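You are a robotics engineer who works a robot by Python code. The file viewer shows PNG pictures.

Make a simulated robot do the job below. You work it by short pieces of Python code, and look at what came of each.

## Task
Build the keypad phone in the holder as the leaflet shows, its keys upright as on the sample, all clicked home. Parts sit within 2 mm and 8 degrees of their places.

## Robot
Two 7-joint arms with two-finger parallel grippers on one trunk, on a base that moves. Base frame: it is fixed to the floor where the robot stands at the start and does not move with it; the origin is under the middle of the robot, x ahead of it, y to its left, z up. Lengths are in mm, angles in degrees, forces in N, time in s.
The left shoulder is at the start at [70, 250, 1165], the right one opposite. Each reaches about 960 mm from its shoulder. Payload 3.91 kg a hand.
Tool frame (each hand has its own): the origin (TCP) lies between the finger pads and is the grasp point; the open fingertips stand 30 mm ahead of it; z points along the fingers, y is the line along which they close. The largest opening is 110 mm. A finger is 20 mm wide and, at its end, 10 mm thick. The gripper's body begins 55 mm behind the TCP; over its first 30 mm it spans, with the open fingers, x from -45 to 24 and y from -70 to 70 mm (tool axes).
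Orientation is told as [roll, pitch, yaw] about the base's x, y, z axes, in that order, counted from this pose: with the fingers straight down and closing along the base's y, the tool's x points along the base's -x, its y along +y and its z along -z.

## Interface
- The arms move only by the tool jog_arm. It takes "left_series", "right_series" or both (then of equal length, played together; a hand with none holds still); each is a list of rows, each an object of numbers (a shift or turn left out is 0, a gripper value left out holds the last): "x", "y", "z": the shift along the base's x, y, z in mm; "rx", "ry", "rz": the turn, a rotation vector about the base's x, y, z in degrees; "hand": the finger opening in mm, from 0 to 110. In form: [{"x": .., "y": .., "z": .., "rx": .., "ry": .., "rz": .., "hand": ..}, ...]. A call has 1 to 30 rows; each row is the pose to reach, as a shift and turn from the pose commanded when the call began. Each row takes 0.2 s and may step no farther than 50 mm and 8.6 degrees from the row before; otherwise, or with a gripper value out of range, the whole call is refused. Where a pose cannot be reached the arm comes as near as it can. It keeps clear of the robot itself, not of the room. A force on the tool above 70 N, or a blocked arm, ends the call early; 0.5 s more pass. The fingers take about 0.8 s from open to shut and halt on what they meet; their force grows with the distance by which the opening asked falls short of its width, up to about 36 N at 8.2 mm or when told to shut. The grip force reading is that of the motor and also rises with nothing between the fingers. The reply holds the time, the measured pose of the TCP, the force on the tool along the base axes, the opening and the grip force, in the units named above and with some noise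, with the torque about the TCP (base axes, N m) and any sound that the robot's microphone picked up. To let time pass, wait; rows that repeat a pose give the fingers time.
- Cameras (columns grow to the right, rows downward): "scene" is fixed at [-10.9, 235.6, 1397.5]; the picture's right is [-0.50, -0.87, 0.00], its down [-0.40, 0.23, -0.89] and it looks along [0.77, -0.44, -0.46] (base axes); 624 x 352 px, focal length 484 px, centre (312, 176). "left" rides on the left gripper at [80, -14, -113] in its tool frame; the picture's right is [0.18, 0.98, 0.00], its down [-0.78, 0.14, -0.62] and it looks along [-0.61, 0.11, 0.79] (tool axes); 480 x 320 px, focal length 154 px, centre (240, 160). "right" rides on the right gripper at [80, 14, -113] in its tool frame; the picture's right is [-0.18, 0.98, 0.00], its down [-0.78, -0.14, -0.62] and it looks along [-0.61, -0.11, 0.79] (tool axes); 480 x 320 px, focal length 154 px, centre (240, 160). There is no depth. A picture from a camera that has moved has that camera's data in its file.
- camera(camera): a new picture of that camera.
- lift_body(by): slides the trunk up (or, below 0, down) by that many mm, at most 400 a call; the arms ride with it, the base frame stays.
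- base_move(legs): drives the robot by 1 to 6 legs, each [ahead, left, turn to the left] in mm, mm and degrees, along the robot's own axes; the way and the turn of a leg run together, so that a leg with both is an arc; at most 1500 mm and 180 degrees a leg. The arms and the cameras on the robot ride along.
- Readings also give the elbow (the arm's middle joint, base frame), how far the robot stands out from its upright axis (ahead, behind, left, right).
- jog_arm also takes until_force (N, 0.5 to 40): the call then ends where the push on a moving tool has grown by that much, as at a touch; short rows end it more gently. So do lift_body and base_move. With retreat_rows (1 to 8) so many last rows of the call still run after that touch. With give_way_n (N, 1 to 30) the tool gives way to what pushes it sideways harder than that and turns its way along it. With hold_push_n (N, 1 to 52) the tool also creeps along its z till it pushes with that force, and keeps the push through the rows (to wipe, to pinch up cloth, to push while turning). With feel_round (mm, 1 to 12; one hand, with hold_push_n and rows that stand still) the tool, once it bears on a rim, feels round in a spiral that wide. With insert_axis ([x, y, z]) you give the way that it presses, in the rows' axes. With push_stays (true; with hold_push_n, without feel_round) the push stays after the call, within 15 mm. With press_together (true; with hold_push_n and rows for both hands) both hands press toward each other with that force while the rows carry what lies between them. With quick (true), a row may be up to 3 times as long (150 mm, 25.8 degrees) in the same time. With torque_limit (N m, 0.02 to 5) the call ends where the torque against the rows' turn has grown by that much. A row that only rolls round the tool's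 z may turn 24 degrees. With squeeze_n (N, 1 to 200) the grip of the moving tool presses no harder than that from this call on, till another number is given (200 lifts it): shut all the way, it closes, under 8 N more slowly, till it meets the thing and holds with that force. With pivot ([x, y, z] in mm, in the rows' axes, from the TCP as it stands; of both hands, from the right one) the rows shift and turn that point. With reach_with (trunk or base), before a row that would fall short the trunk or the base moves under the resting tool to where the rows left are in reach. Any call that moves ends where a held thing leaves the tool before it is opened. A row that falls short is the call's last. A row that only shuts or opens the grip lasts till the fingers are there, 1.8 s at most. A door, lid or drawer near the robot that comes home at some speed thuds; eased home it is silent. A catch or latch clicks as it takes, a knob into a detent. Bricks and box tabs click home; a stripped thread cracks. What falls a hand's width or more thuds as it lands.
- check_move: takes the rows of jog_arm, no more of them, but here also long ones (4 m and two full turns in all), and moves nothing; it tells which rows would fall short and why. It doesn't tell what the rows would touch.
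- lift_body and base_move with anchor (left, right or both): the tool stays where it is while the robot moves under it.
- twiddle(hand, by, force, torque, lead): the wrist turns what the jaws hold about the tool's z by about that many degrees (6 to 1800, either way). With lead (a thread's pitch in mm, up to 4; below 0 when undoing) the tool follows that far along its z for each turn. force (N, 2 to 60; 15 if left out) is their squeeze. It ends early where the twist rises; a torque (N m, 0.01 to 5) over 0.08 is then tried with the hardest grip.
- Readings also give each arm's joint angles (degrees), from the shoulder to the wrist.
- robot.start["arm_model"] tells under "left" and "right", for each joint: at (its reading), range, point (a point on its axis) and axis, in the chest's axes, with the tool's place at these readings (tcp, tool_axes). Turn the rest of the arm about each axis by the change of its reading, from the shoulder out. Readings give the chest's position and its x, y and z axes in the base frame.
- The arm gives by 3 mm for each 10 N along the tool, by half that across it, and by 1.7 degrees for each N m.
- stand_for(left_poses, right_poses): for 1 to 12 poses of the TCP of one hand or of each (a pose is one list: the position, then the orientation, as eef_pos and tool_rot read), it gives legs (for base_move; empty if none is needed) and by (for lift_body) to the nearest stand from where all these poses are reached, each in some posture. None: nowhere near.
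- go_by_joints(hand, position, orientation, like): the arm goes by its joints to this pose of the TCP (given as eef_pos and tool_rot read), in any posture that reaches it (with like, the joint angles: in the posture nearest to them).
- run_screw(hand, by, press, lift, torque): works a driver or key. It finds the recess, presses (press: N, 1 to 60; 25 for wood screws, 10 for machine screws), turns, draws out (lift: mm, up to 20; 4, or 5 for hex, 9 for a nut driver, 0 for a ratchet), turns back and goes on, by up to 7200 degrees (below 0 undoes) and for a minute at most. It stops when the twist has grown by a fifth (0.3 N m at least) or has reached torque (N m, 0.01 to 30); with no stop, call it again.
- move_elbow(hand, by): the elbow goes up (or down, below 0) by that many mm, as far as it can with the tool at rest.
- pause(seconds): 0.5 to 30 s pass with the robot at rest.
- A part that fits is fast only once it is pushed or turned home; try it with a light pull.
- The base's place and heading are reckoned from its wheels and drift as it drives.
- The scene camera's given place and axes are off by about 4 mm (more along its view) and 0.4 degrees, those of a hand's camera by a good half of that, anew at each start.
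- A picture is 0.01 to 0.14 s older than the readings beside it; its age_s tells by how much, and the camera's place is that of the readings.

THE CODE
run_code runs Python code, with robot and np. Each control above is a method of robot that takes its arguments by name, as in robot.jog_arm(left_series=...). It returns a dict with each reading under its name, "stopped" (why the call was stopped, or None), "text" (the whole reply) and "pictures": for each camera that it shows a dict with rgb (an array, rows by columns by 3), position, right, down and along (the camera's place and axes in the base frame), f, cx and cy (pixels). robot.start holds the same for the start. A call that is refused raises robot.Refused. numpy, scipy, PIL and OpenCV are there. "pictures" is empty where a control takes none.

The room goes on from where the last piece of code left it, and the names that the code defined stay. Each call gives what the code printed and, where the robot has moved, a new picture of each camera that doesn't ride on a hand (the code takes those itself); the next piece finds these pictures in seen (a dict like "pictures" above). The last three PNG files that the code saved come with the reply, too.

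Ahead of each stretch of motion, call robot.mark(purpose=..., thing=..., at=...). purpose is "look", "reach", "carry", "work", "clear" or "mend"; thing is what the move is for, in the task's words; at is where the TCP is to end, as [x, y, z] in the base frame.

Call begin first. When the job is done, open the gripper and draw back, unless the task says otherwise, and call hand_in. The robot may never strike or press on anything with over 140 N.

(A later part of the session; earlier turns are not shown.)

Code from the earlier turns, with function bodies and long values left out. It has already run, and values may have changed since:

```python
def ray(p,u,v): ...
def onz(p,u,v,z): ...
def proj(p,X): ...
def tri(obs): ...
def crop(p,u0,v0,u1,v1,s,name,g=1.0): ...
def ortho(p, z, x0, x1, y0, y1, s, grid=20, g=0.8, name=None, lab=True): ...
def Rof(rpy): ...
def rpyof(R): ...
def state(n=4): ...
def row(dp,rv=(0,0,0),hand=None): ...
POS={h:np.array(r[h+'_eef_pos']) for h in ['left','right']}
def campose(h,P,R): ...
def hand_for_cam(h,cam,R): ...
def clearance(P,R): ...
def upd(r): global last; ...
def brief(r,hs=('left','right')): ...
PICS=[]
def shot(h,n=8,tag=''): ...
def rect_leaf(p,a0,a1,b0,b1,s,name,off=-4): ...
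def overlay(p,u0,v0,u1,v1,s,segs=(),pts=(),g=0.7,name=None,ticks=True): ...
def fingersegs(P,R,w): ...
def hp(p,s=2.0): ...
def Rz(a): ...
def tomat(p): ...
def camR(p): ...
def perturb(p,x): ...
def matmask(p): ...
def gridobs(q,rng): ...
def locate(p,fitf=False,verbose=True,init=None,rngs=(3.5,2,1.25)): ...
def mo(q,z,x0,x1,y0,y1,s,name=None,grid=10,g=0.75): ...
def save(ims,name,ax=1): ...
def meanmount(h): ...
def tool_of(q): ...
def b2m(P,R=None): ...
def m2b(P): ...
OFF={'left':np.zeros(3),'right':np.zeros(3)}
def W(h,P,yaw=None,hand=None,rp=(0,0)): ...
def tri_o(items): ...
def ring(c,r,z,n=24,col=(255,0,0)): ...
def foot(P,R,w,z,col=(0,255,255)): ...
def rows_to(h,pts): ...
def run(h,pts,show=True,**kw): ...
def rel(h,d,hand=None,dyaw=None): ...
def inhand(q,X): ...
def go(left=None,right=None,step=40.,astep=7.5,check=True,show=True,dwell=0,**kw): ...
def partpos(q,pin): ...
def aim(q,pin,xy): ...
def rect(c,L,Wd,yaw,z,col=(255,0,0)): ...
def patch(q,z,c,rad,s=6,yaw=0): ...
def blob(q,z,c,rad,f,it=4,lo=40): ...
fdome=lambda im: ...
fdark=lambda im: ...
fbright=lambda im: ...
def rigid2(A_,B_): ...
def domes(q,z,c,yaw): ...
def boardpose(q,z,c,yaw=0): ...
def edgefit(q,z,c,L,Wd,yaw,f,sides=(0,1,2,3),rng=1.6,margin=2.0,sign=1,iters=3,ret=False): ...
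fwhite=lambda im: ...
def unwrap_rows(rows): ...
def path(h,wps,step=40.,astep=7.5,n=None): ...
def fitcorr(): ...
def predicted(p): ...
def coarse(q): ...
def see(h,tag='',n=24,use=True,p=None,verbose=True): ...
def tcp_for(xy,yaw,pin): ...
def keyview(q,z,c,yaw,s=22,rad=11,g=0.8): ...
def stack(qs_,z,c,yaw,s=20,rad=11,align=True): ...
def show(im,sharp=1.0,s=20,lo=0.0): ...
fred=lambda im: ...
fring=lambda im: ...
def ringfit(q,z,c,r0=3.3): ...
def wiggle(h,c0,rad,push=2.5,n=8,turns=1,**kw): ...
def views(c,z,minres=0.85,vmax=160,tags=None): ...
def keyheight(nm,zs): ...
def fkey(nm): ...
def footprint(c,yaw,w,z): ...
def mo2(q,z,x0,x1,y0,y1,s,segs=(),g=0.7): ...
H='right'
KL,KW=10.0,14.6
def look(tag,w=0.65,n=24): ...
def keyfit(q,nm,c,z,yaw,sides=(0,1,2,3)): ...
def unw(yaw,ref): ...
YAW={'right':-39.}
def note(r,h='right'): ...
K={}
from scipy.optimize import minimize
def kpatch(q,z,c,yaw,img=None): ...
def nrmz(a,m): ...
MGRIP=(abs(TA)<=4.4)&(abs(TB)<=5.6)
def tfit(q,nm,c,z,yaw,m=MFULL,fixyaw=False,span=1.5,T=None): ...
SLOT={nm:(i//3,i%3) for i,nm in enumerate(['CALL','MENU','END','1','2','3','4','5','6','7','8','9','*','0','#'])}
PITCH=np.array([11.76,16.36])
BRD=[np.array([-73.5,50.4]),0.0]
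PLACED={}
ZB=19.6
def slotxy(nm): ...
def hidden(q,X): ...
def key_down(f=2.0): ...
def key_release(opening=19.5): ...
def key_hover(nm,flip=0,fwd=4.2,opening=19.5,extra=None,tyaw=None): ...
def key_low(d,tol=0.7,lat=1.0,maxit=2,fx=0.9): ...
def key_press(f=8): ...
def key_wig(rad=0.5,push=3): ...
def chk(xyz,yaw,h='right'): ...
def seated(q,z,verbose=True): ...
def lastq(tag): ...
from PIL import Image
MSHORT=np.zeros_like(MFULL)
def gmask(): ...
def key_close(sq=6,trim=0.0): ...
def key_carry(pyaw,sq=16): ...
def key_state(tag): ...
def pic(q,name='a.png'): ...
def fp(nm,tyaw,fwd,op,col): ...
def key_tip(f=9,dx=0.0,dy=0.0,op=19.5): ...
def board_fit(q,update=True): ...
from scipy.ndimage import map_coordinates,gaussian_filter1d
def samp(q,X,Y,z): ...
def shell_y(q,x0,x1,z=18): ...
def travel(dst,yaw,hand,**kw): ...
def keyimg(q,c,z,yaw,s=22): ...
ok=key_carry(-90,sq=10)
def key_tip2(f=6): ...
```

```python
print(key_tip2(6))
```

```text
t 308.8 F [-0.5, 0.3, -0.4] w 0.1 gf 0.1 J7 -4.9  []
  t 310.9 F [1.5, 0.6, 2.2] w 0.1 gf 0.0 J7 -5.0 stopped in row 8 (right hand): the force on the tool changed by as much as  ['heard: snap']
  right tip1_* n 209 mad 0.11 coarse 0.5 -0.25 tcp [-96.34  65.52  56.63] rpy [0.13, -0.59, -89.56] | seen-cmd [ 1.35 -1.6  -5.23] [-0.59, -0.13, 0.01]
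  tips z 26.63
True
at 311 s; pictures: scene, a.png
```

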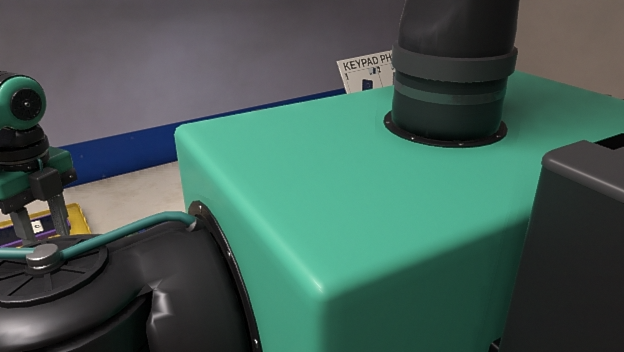

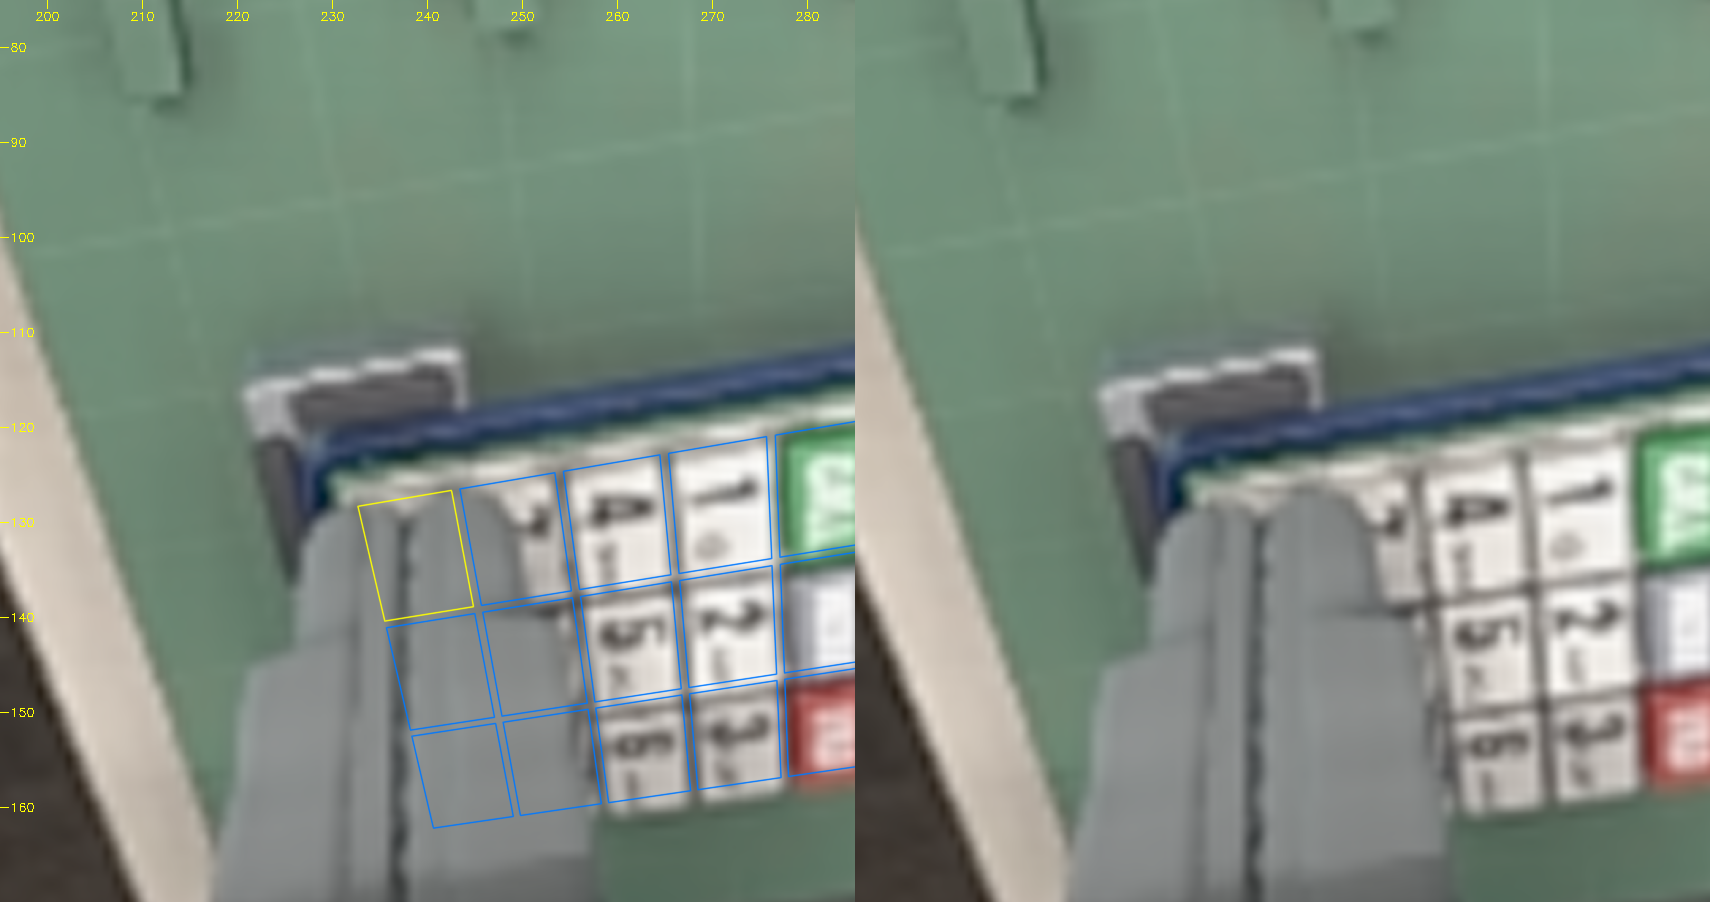

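```python
del PLACED['*']
r=run(H,[rel(H,[0,0,0])]*7,hold_push_n=5,show=False); note(r)
q=look('tip2_*',0.3); board_fit(q); print('tips z %.2f'%(q['TP'][2]-30)); print(r['text'][-400:])
```

```text
t 312.4 F [0.9, -0.9, 4.9] w 0.1 gf 0.2 J7 -4.9  []
  right tip2_* n 207 mad 0.12 coarse 0.5 -0.25 tcp [-96.53  65.84  56.51] rpy [0.15, -0.6, -89.55] | seen-cmd [ 1.17 -1.28 -5.25] [-0.6, -0.16, 0.02]
  board from 9 keys [-73.61  49.58] yaw 0.06 res 0.12
tips z 26.51
: [75.8, 27.1, -85.0, 116.8, -102.2, 94.7, -4.9]
right_elbow: [591.9, -413.5, 1084.7]
right joints allow a turn about the tool's z of: [180.0, -160.0]
trunk travel left (down, up): [-608.0, 332.0]
robot x, y, heading: [162.3, -1.5, -0.4]
stands out: [619.0, 290.0, 648.0, 481.0]
chest position: [169.5, 1.0, 1173.1]
chest axes: [[1.0, -0.0012, -0.0037], [0.0012, 1.0, -0.0008], [0.0037, 0.0008, 1.0]]
at 312 s; pictures: scene
```

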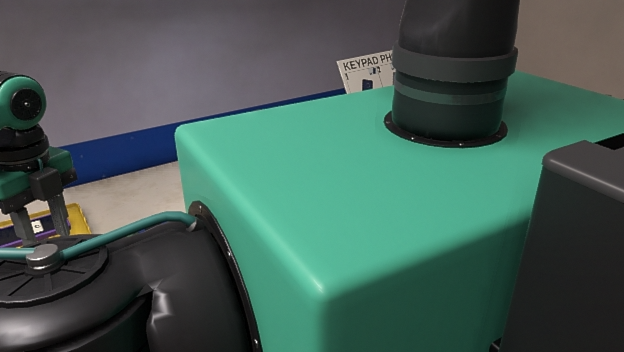

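```python
for f in (6.5,8):
    r=run(H,[rel(H,[0,0,0])]*4,hold_push_n=f,show=False); note(r)
    q=look('tip2_*',0.1); board_fit(q); print('tips z %.2f'%(q['TP'][2]-30))
    if r.get('heard') or q['TP'][2]<56.0: break
```

```text
t 313.4 F [2.4, -0.3, 7.2] w 0.1 gf 0.1 J7 -4.9  []
  right tip2_* n 209 mad 0.12 coarse 2.25 -0.5 tcp [-96.77  65.77  56.43] rpy [0.25, -0.55, -89.56] | seen-cmd [ 0.92 -1.35 -5.13] [-0.54, -0.25, 0.01]
  board from 9 keys [-73.7   49.58] yaw 0.03 res 0.11
tips z 26.43
  t 314.7 F [1.8, 0.3, 5.3] w 0.1 gf 0.2 J7 -5.0  ['heard: snap, pop']
  right tip2_* n 209 mad 0.11 coarse 1.0 -0.25 tcp [-96.58  65.62  55.39] rpy [0.2, -0.56, -89.54] | seen-cmd [ 1.12 -1.51 -4.17] [-0.56, -0.2, 0.03]
  board from 8 keys [-73.99  49.6 ] yaw 0.24 res 0.11
tips z 25.39
at 315 s; pictures: scene
```

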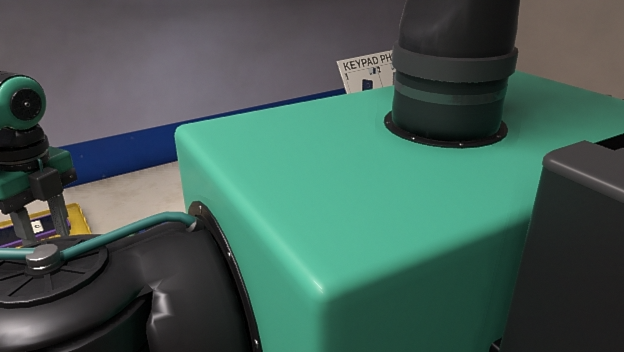

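```python
robot.mark(purpose='clear',thing='key *',at=(POS[H]+[0,0,12]).tolist())
r=run(H,[rel(H,[0,0,6],4),rel(H,[0,0,12],16)],show=False); note(r)
q=look('free2_*',0.4); board_fit(q); seated(q,25.6); c=slotxy('*')
ft=tfit(q,'*',c,25.6,BRD[1],m=MSHORT); print('*',(ft[0]-c).round(2),ft[1],ft[2],'ray',((c-q['position'][:2])/(q['position'][2]-25.6)).round(2))
pic(q)
if np.abs(ft[0]-c).max()<0.45:
    PLACED['*']=True
    q=key_hover('0',fwd=0.0,opening=19.5)
```

```text
t 315.3 F [-0.3, -0.3, -0.2] w 16.1 gf 0.1 J7 -4.7  []
  right free2_* n 215 mad 0.11 coarse 0.5 -0.25 tcp [-96.72  65.72  64.69] rpy [0.18, -0.6, -89.55] | seen-cmd [ 0.97 -1.4  -6.87] [-0.59, -0.18, 0.03]
  board from 5 keys [-73.94  49.6 ] yaw 0.14 res 0.05
    CALL [0.05 0.04] 0.96
    END [0.01 0.02] 0.96
    MENU [-0.01 -0.11] 0.97
    1 [-0.07  0.03] 0.96
    2 [0.   0.01] 0.92
* [-0.35  0.02] -0.6 0.97 ray [-0.09 -0.52]
  t 318.0 F [-0.1, -0.6, -0.1] w 19.3 gf 0.2 J7 -3.0  []
  right hover_0 n 120 mad 0.15 coarse 1.0 1.0 tcp [133.47 100.86  42.25] rpy [0.18, -0.45, -123.39] | seen-cmd [ 3.66 -2.89 -6.37] [-0.48, 0.1, -0.15]
  key: template (array([130.63, 102.48]), -123.3, 0.91) edges (array([130.98, 102.69]), np.float64(-123.46), {0: np.float64(0.16), 1: np.float64(-0.15), 2: np.float64(-0.07), 3: np.float64(0.1)}) was [130.64 102.5 ] -123.4
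at 318 s; pictures: scene, a.png, b.png
```

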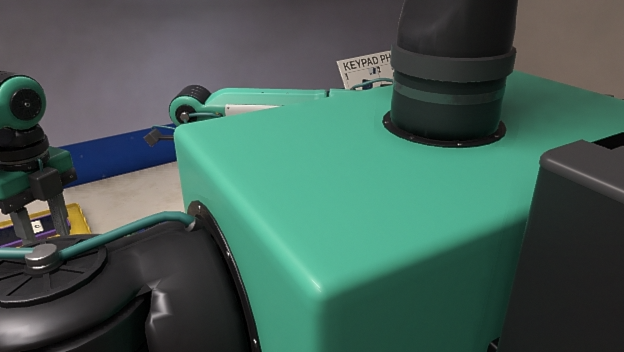

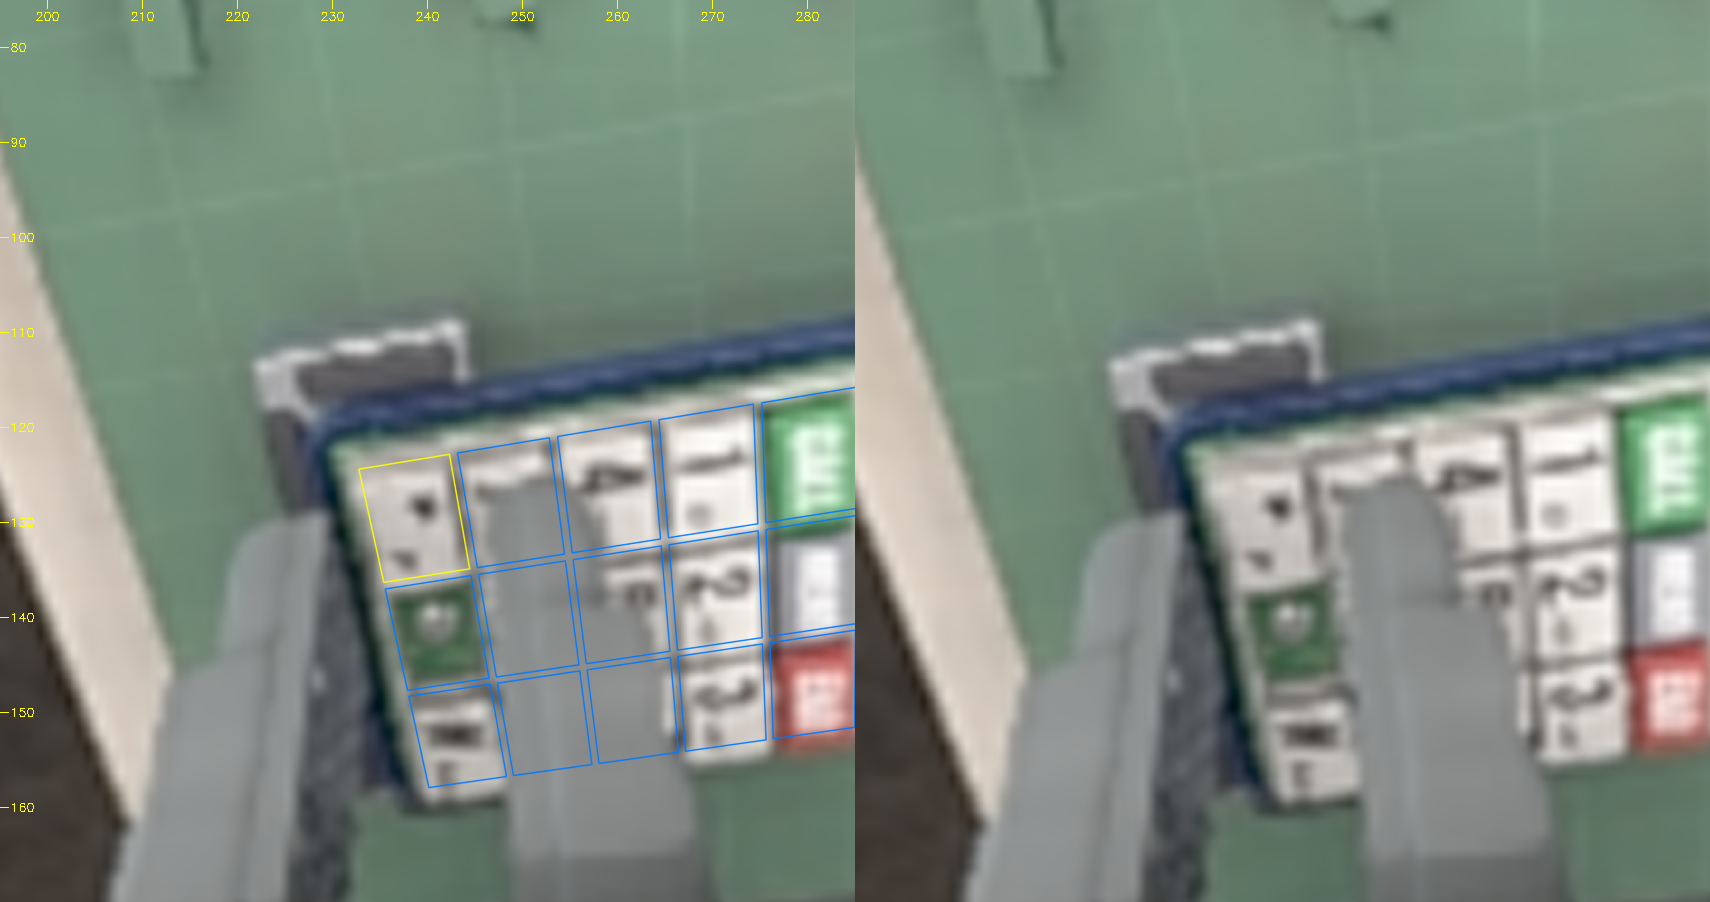

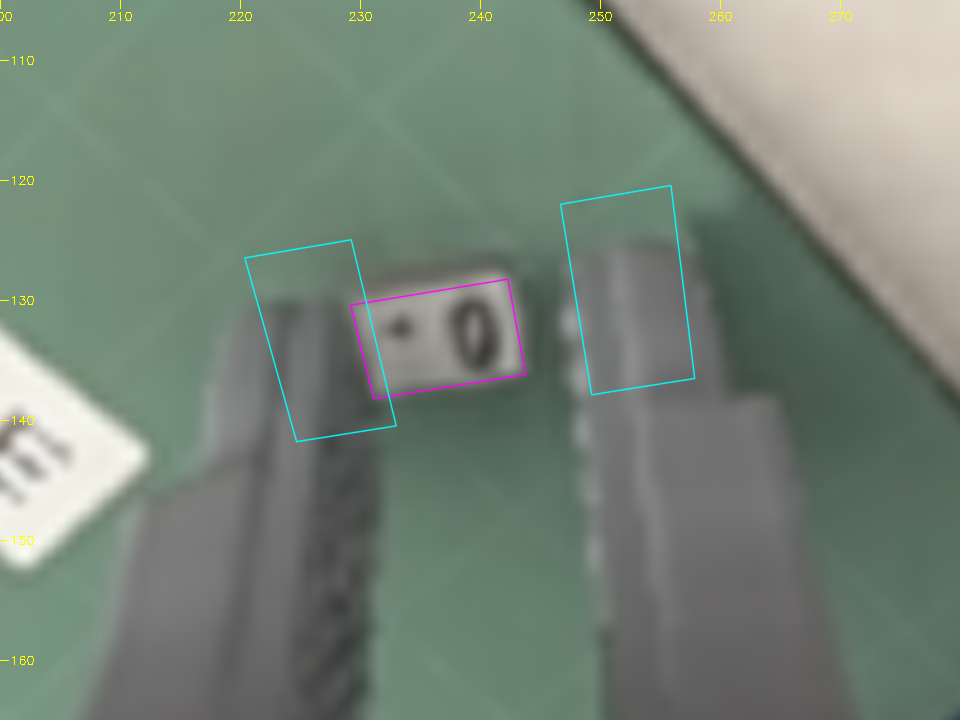

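```python
print(OFF[H]); OFF[H]=np.array([2.3,-1.9,-6.5])
K['c']=np.array([130.8,102.6])
ok=key_low(1.75,tol=0.45,fx=2,lat=0.9)
print(ok)
if ok: key_close(6)
```

```text
[ 1.96161685 -1.90931475 -5.88234461]
  t 318.9 F [0.1, -0.3, -0.1] w 19.3 gf 0.0 J7 -2.7  []
  right low_0 n 116 mad 0.17 coarse 0.75 -0.25 tcp [130.93 102.52  35.13] rpy [0.15, -0.43, -123.37] | seen-cmd [ 2.22 -1.85 -5.62] [-0.44, 0.12, -0.12]
  err [ 0.08 -0.05 -0.88] tool [0.01 0.1  0.88]
  t 319.4 F [0.1, 0.6, -0.5] w 19.3 gf 0.1 J7 -2.7  []
  right low_0 n 113 mad 0.15 coarse 0.75 -0.25 tcp [130.94 102.49  35.43] rpy [0.2, -0.32, -123.35] | seen-cmd [ 2.17 -1.84 -4.71] [-0.38, 0.01, -0.1]
  err [ 0.07 -0.02 -1.18] tool [0.03 0.07 1.18]
  t 319.9 F [0.5, 0.4, -0.6] w 19.3 gf 0.0 J7 -2.8  []
  right low_0 n 111 mad 0.15 coarse 0.25 0.25 tcp [131.65 102.36  34.17] rpy [0.14, -0.22, -123.36] | seen-cmd [ 2.84 -1.94 -5.14] [-0.26, 0.0, -0.12]
  err [-0.65  0.1   0.08] tool [-0.27 -0.59 -0.08]
True
  t 320.9 F [0.6, 0.2, 0.0] w 14.1 gf 7.4 J7 -2.8  []
  right grip_0 n 118 mad 0.16 coarse 0.75 0.25 tcp [131.27 102.36  34.08] rpy [0.1, -0.45, -123.37] | seen-cmd [ 2.45 -1.95 -5.23] [-0.43, 0.16, -0.13]
  in hand: before [ 0.16 -0.57 28.08] seen [-0.4  -0.38 28.08] skew 0.5 ncc 0.9 grip depth 1.92
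at 321 s; pictures: scene, a.png
```

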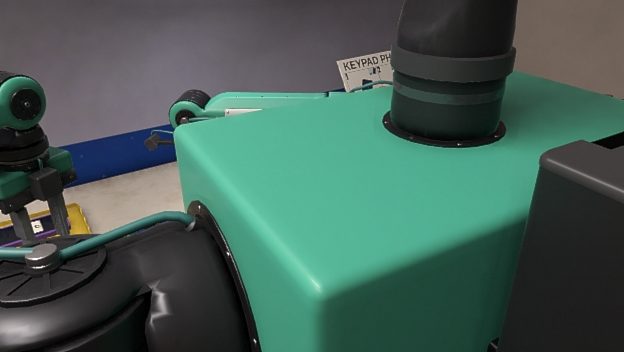

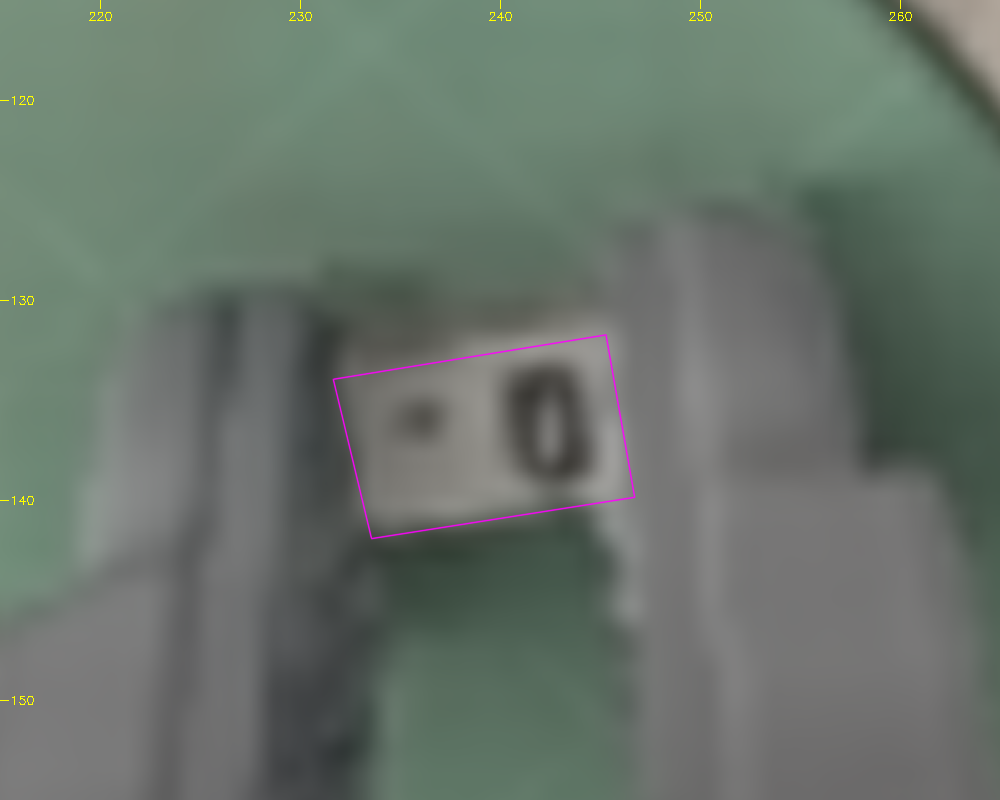

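```python
ok=key_carry(0,sq=10)
print(ok,K['pin']); seated(K['qo'],25.6)
```

```text
t 325.2 F [-0.3, -0.4, 1.0] w 14.1 gf 7.4 J7 -94.1  []
  right over_0 n 173 mad 0.15 coarse 0.25 -0.75 tcp [-100.6    49.93   63.28] rpy [0.09, -0.15, -0.28] | seen-cmd [-0.2  -1.93 -5.59] [0.09, -0.15, -0.28]
  board: kept
  key [-100.13   49.59   35.2 ] in hand now [-0.29 -0.37 28.08] skew 2.0 ncc 0.92 pocket [-97.46  49.55]
True [-0.34288211 -0.3        28.08133417]
at 325 s; pictures: scene, a.png
```

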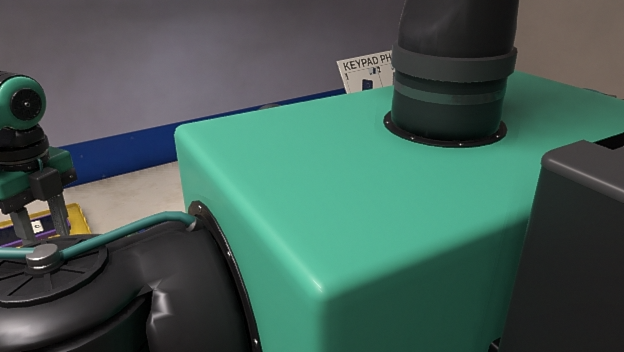

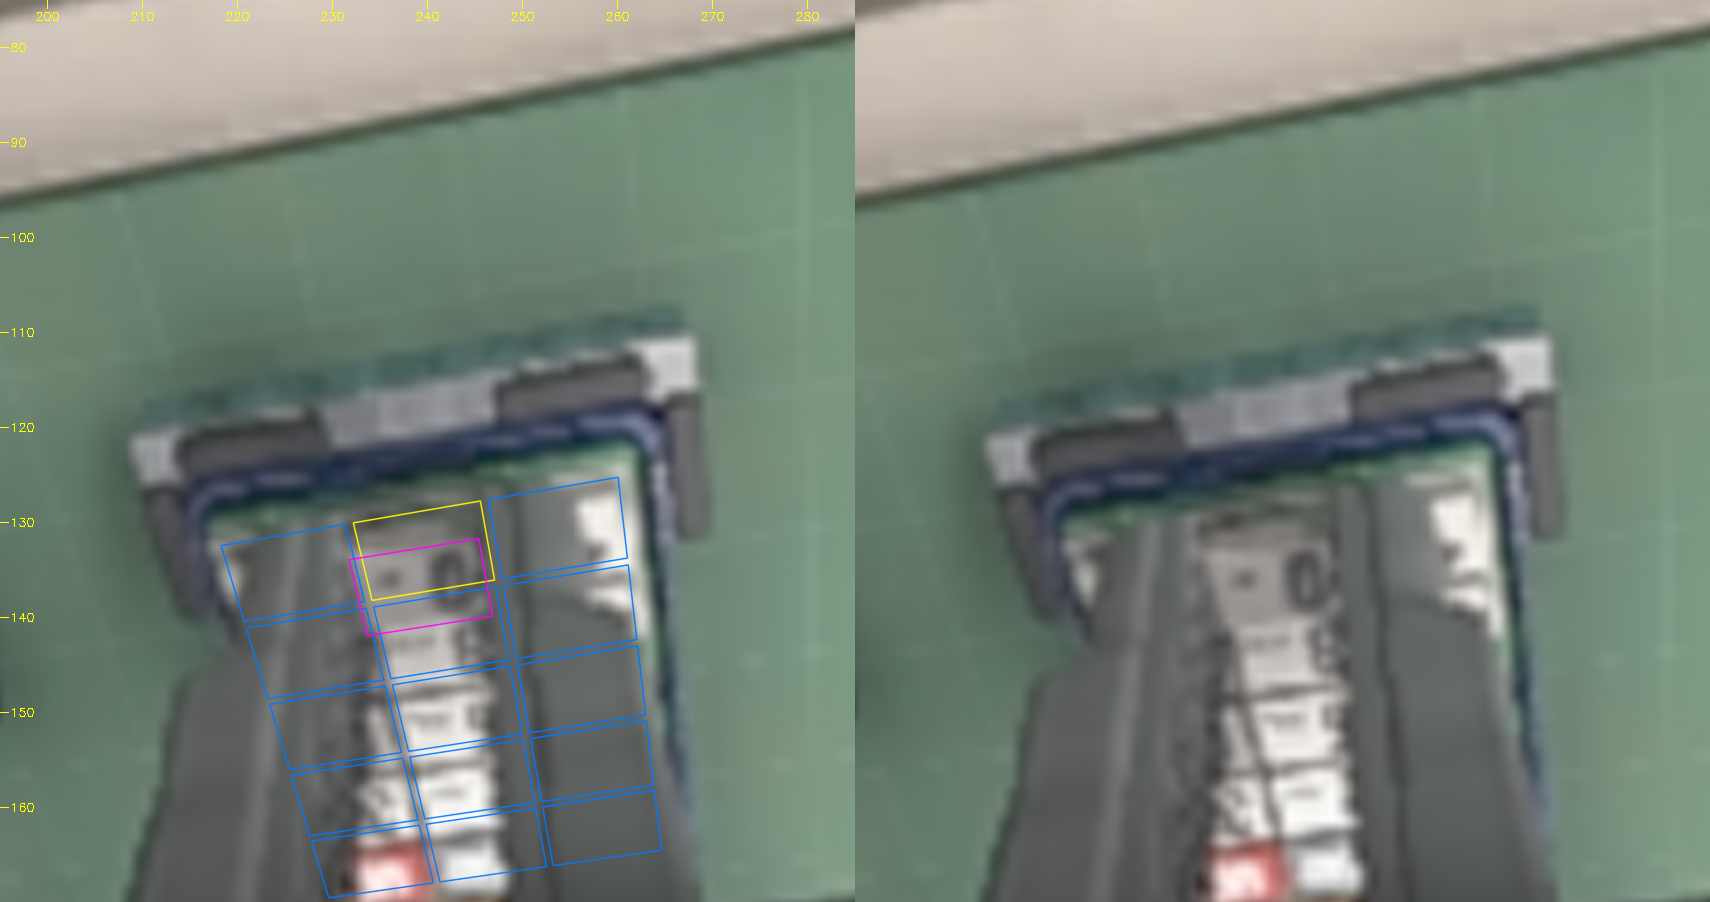

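```python
K['pin'][0]=-0.1; OFF[H]=np.array([0.7,-1.4,-5.3])
t=aim(K['qo'],K['pin'],slotxy('0')); zt=ZB+6+K['pin'][2]
r=run(H,[W(H,t+[zt+7.5],0.3),W(H,t+[zt+6.5],0.3),W(H,t+[zt+6.5],0.3)],show=False); note(r); YAW[H]=0.3
K['qo']=look('over2_0',0.6); print(partpos(K['qo'],K['pin']).round(2),slotxy('0').round(2))
q=key_down(1.5)
```

```text
t 325.9 F [0.3, 0.0, 0.7] w 14.1 gf 7.6 J7 -95.2  []
  right over2_0 n 175 mad 0.15 coarse -0.5 -0.25 tcp [-97.6   48.9   59.64] rpy [0.15, -0.14, 0.22] | seen-cmd [ 0.74 -2.31 -5.85] [0.15, -0.14, -0.08]
[-97.44  48.67  31.55] [-97.46  49.55]
  t 327.7 F [-0.1, 0.1, 0.3] w 14.1 gf 7.3 J7 -95.1 stopped in row 6 (right hand): the force on the tool changed by as much as  []
  right down_0 n 174 mad 0.15 coarse -1.75 1.5 tcp [-97.06  51.05  55.96] rpy [0.1, -0.17, 0.21] | seen-cmd [ 1.3  -0.67 -4.7 ] [0.1, -0.17, -0.1]
  board: kept
  key above seat 2.27 to go [-0.59 -1.25] in hand now [-0.39 -0.37 28.08] skew 1.5 ncc 0.93 tips z 25.96
at 328 s; pictures: scene, a.png
```

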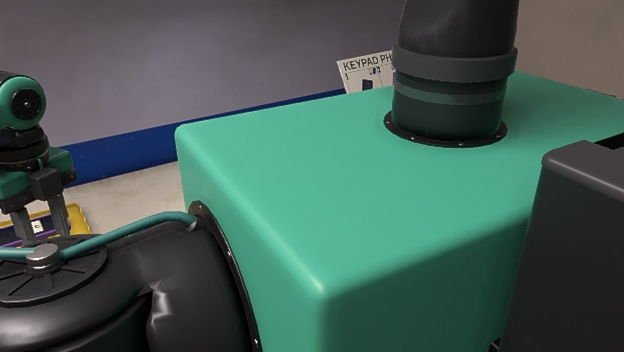

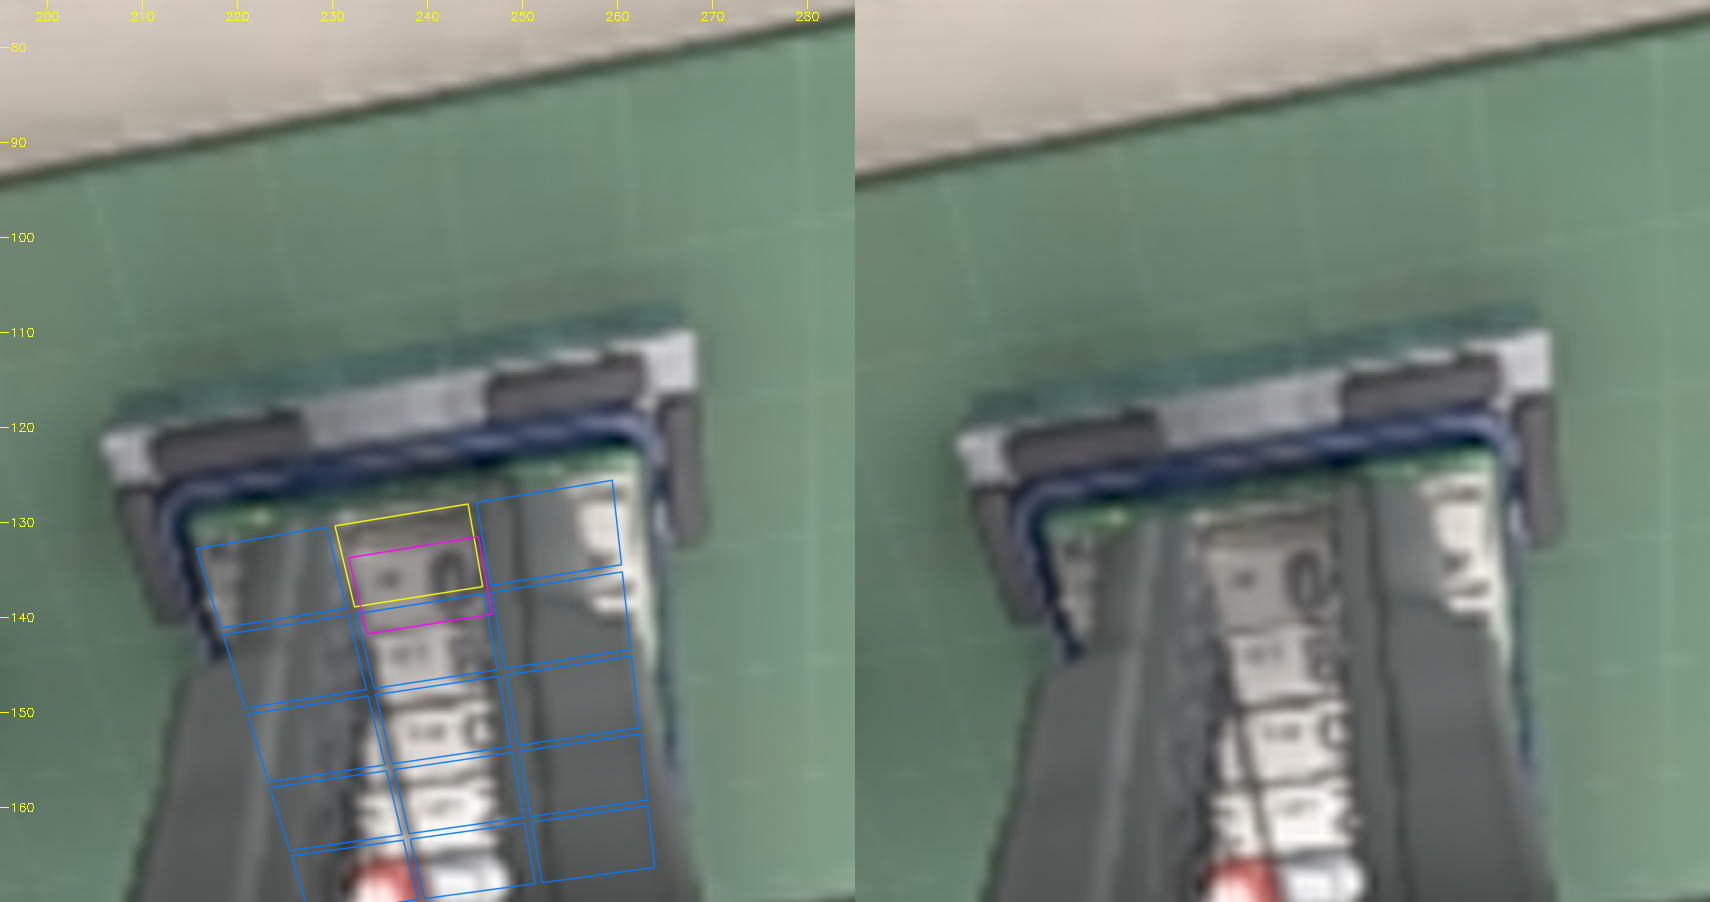

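```python
qa,qb=lastq('over2_0'),lastq('down_0')
def shift_between(qa,qb,x0,x1,y0,y1,z):
    X,Y=np.meshgrid(np.arange(x0,x1,.25),np.arange(y0,y1,.25),indexing='ij'); A_=samp(qa,X,Y,z); A_=A_-A_.mean((0,1))
    def f(d):
        B_=samp(qb,X+d[0],Y+d[1],z); B_=B_-B_.mean((0,1)); return -(A_*B_).sum()/np.sqrt((A_**2).sum()*(B_**2).sum())
    x=min([np.array([a,b]) for a in(-1,0,1.) for b in(-1,0,1.)],key=f); s=minimize(f,x,method='Nelder-Mead',options=dict(initial_simplex=np.vstack([x,x+.4*np.eye(2)]),xatol=.02)); return s.x.round(2),round(-s.fun,2)
print('left corner',shift_between(qa,qb,-106,-92,70,78,21.5),'keys 8,5',shift_between(qa,qb,-86,-66,46,55,25.6))
segs=[]
for o in SLOT: segs+=rect(slotxy(o),KL,KW,BRD[1],25.6,(255,255,0))
Image.fromarray(np.hstack([mo2(k,25.6,-118,-50,12,88,11,segs) for k in(qa,qb)])).save('c.png')
```

```text
left corner (array([0.62, 1.16]), np.float64(0.95)) keys 8,5 (array([0.5 , 1.41]), np.float64(0.92))
at 328 s; pictures: c.png
```

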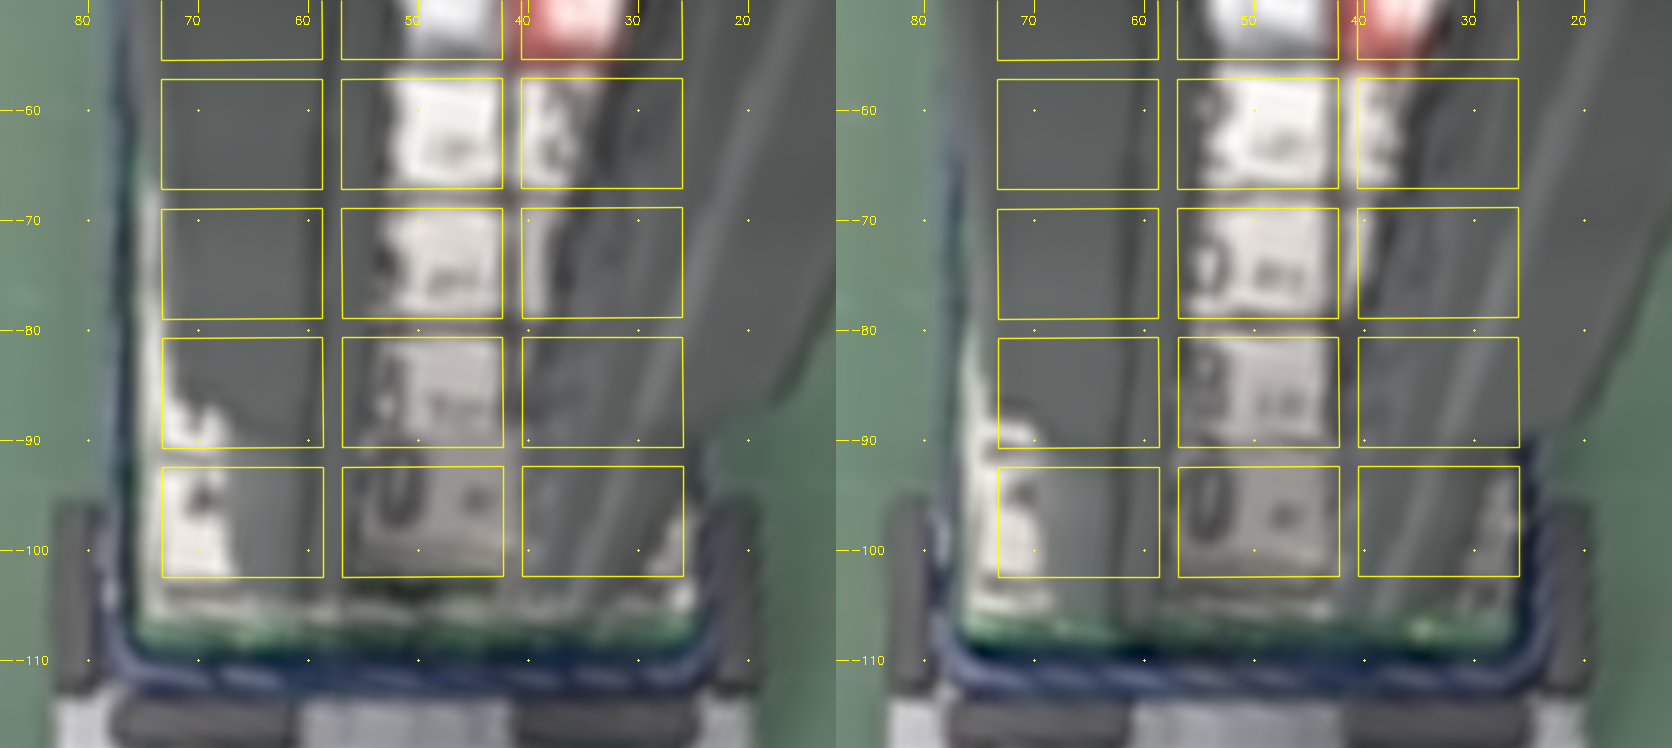

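```python
BRD[0]=BRD[0]+[0.55,0.95];BRD[1]=BRD[1]-0.6; print(slotxy('0'))
robot.mark(purpose='work',thing='key 0: press home with the fingertips',at=(POS[H]+[0,0,-0.3]).tolist())
op=19.5
r=run(H,[rel(H,[0,0,0.3],op),rel(H,[0,0,5.0],op),rel(H,[0,-0.3,5.0],op)],show=False); note(r); K['held']=False
q=look('free_0',0.5); c=slotxy('0'); ft=tfit(q,'0',c,27,BRD[1],m=MGRIP); print('  free key off pocket',(ft[0]-c).round(2),'yaw',ft[1],'ncc',ft[2]); pic(q)
print(shift_between(lastq('down_0'),q,-106,-92,72,78,21.5))
if np.abs(ft[0]-c).max()<0.9 and abs(ft[1])<5:
    r=run(H,[rel(H,[0,0,0],0)],show=False); note(r)
    r=run(H,[rel(H,[0,0,-d]) for d in [1.5,2.3]+list(np.arange(2.9,9,0.6))],until_force=2,show=False); note(r)
    q=look('tip1_0',0.1); print('tips z %.2f'%(q['TP'][2]-30))
    for f in (7,8.5,10):
        r=run(H,[rel(H,[0,0,0])]*5,hold_push_n=f,show=False); note(r)
        q=look('tip2_0',0.1); print('tips z %.2f'%(q['TP'][2]-30))
        if r.get('heard') or q['TP'][2]<55.7: break
```

```text
[-96.91345317  50.74241301]
  t 329.0 F [-0.4, -0.4, -0.1] w 19.0 gf 0.0 J7 -95.1  []
  right free_0 n 172 mad 0.17 coarse -1.5 0.75 tcp [-98.08  49.7   61.64] rpy [0.09, -0.17, 0.2] | seen-cmd [ 0.27 -1.71 -4.02] [0.09, -0.17, -0.11]
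  free key off pocket [ 0.24 -1.35] yaw 1.4 ncc 0.94
(array([-0.11, -0.81]), np.float64(0.91))
at 329 s; pictures: scene, a.png
```

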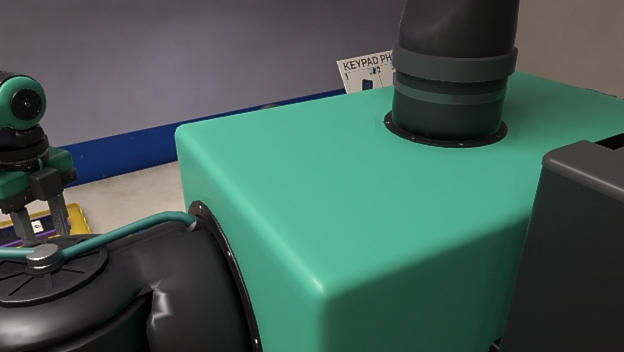

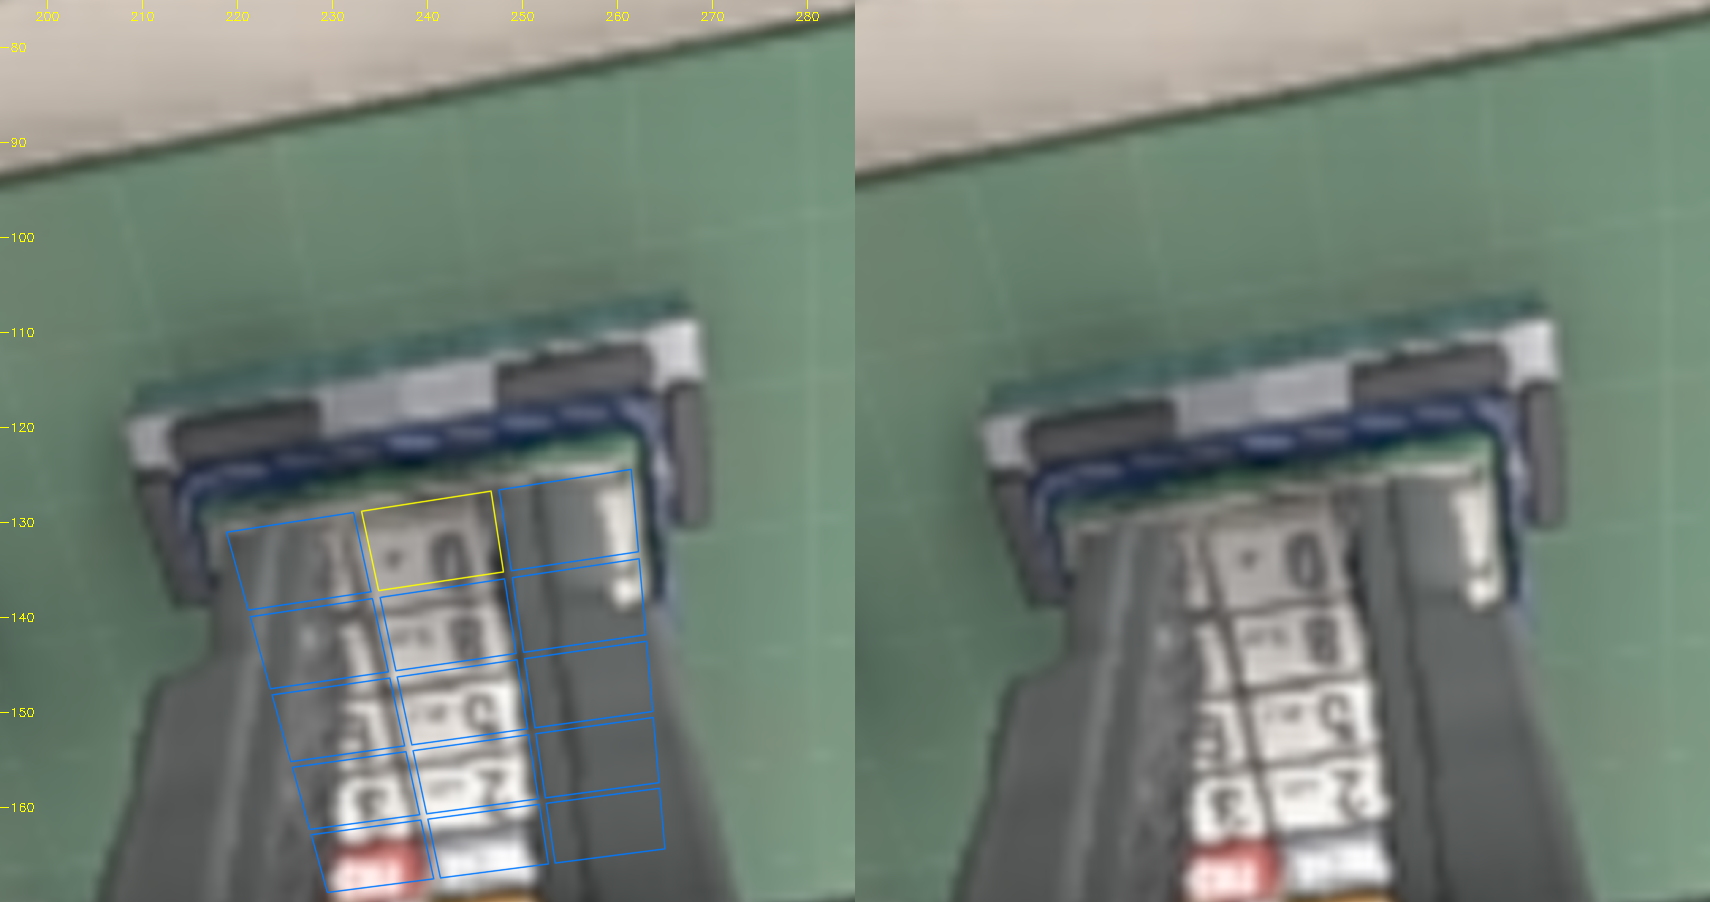

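```python
q=lastq('free_0')
o={n:tfit(q,n,slotxy(n)+[0,-0.8],27 if n=='0' else 25.6,0,m=MGRIP,fixyaw=True) for n in('0','8','5','2')}
for n in o: print(n,o[n][0],(o[n][0]-slotxy(n)).round(2),o[n][2])
d=o['0'][0]-o['8'][0]-[-PITCH[0],0]; print(d)
if np.abs(d).max()<0.9:
    r=run(H,[rel(H,[0,0,0],0)],show=False); note(r)
    r=run(H,[rel(H,[0.6,0,-d]) for d in [1.5,2.3]+list(np.arange(2.9,9,0.6))],until_force=2,show=False); note(r)
    q=look('tip1_0',0.1); print('tips z %.2f'%(q['TP'][2]-30))
    for f in (7,8.5,10):
        r=run(H,[rel(H,[0,0,0])]*5,hold_push_n=f,show=False); note(r)
        q=look('tip2_0',0.1); print('tips z %.2f'%(q['TP'][2]-30))
        if r.get('heard') or q['TP'][2]<55.7: break
```

```text
0 [-96.69  49.38] [ 0.22 -1.36] 0.93
8 [-85.    49.59] [ 0.15 -1.06] 0.93
5 [-73.09  49.74] [ 0.3  -0.81] 0.89
2 [-61.32  49.38] [ 0.31 -1.08] 0.86
[ 0.07 -0.21]
  t 330.2 F [0.4, 0.7, -0.2] w 0.2 gf 19.4 J7 -94.8  []
  t 332.6 F [0.2, 0.4, -0.6] w 0.2 gf 19.7 J7 -95.0 stopped in row 9 (right hand): the force on the tool changed by as much as  ['heard: snap']
  right tip1_0 n 177 mad 0.15 coarse 0.5 -0.25 tcp [-97.1   49.81  57.06] rpy [-0.34, -0.26, 0.2] | seen-cmd [ 0.65 -1.6  -4.1 ] [-0.34, -0.27, -0.11]
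tips z 27.06
  t 333.8 F [0.1, -1.2, 6.5] w 0.2 gf 20.1 J7 -95.0  []
  right tip2_0 n 180 mad 0.15 coarse 0.75 -0.75 tcp [-97.41  50.16  56.68] rpy [-0.34, -0.42, 0.23] | seen-cmd [ 0.34 -1.25 -4.08] [-0.34, -0.42, -0.08]
tips z 26.68
  t 334.9 F [-1.4, -1.7, 9.5] w 0.2 gf 20.1 J7 -95.1  ['heard: snap, pop']
  right tip2_0 n 180 mad 0.15 coarse -0.75 0.5 tcp [-97.35  50.24  55.62] rpy [-0.3, -0.43, 0.25] | seen-cmd [ 0.41 -1.18 -3.54] [-0.3, -0.43, -0.06]
tips z 25.62
at 335 s; pictures: scene
```

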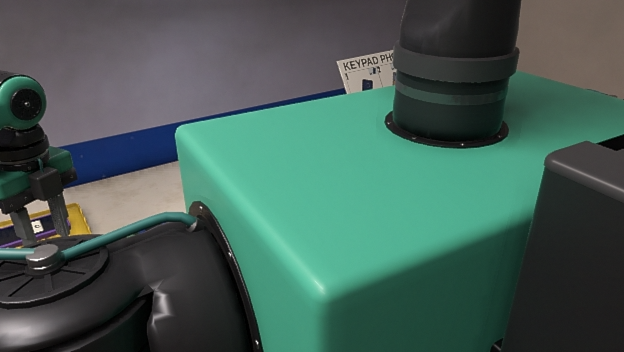

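```python
PLACED['0']=True
qs=[p['q'] for p in PICS if 'q' in p and p['tag'] in('over_0','over2_0','down_0','free_0','tip1_0','tip2_0')]
import matplotlib; matplotlib.use('Agg'); import matplotlib.pyplot as plt
fig,ax=plt.subplots(2,2,figsize=(16,10))
for q in qs:
    for k,(y0,y1) in enumerate(((70,84),(17,31))):
        ys=np.arange(y0,y1,0.1); X,Y=np.meshgrid(np.arange(-107.5,-105.4,0.5),ys,indexing='ij'); c=samp(q,X,Y,19).mean(0)
        ax[0,k].plot(ys,c[:,1]/c.sum(1),label=q['tag']); ax[1,k].plot(ys,c[:,2]/c.sum(1))
ax[0,0].legend(); ax[0,0].set_title('green share');ax[1,0].set_title('blue share')
for a in ax.flat: a.grid()
plt.tight_layout(); plt.savefig('a.png',dpi=80)
Image.fromarray(np.vstack([np.hstack([mo2(q,19,-116,-96,14,86,9) for q in qs[i:i+2]]+([np.zeros((180,648,3),np.uint8)] if len(qs[i:i+2])<2 else [])) for i in range(0,len(qs),2)])).save('c.png')
```

```text
Traceback (most recent call last):
  File "code177", line 3, in <module>
    import matplotlib; matplotlib.use('Agg'); import matplotlib.pyplot as plt
    ^^^^^^^^^^^^^^^^^
ModuleNotFoundError: No module named 'matplotlib'
at 335 s; pictures: none, as the robot has not moved
```

```python
def edge(q,xs,y0,y1,z,feat,sgn):
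    ys=np.arange(y0-2,y1+2,0.05); X,Y=np.meshgrid(xs,ys,indexing='ij'); c=samp(q,X,Y,z).mean(0); d=gaussian_filter1d(feat(c),6,order=1)*sgn
    return ys[np.argmax(np.where((ys>y0)&(ys<y1),d,-1e9))]
gb=lambda c:(c[:,1]-c[:,2]); lum=lambda c:c.mean(1)
for q in qs:
    xs=np.arange(-93,-80,1.)
    print(q['tag'].ljust(8),'board L %.2f R %.2f'%(edge(q,np.arange(-106.3,-104.4,.5),73,79,19.6,gb,-1),edge(q,np.arange(-106.3,-104.4,.5),22,28,19.6,gb,1)),
      'shell L %.2f'%edge(q,xs,77,82,18,gb,1))
Image.fromarray(np.vstack([np.hstack([mo2(q,19,-116,-86,14,86,10) for q in qs[i:i+2]]+([np.zeros((300,720,3),np.uint8)] if len(qs[i:i+2])<2 else [])) for i in range(0,len(qs),2)])).save('c.png')
```

```text
over_0   board L 76.25 R 24.55 shell L 79.70
over2_0  board L 76.10 R 23.70 shell L 79.70
down_0   board L 76.75 R 25.15 shell L 80.15
free_0   board L 76.00 R 24.05 shell L 79.55
tip1_0   board L 76.35 R 24.60 shell L 79.75
tip2_0   board L 76.40 R 24.75 shell L 79.80
tip2_0   board L 76.35 R 24.25 shell L 79.85
at 335 s; pictures: c.png
```

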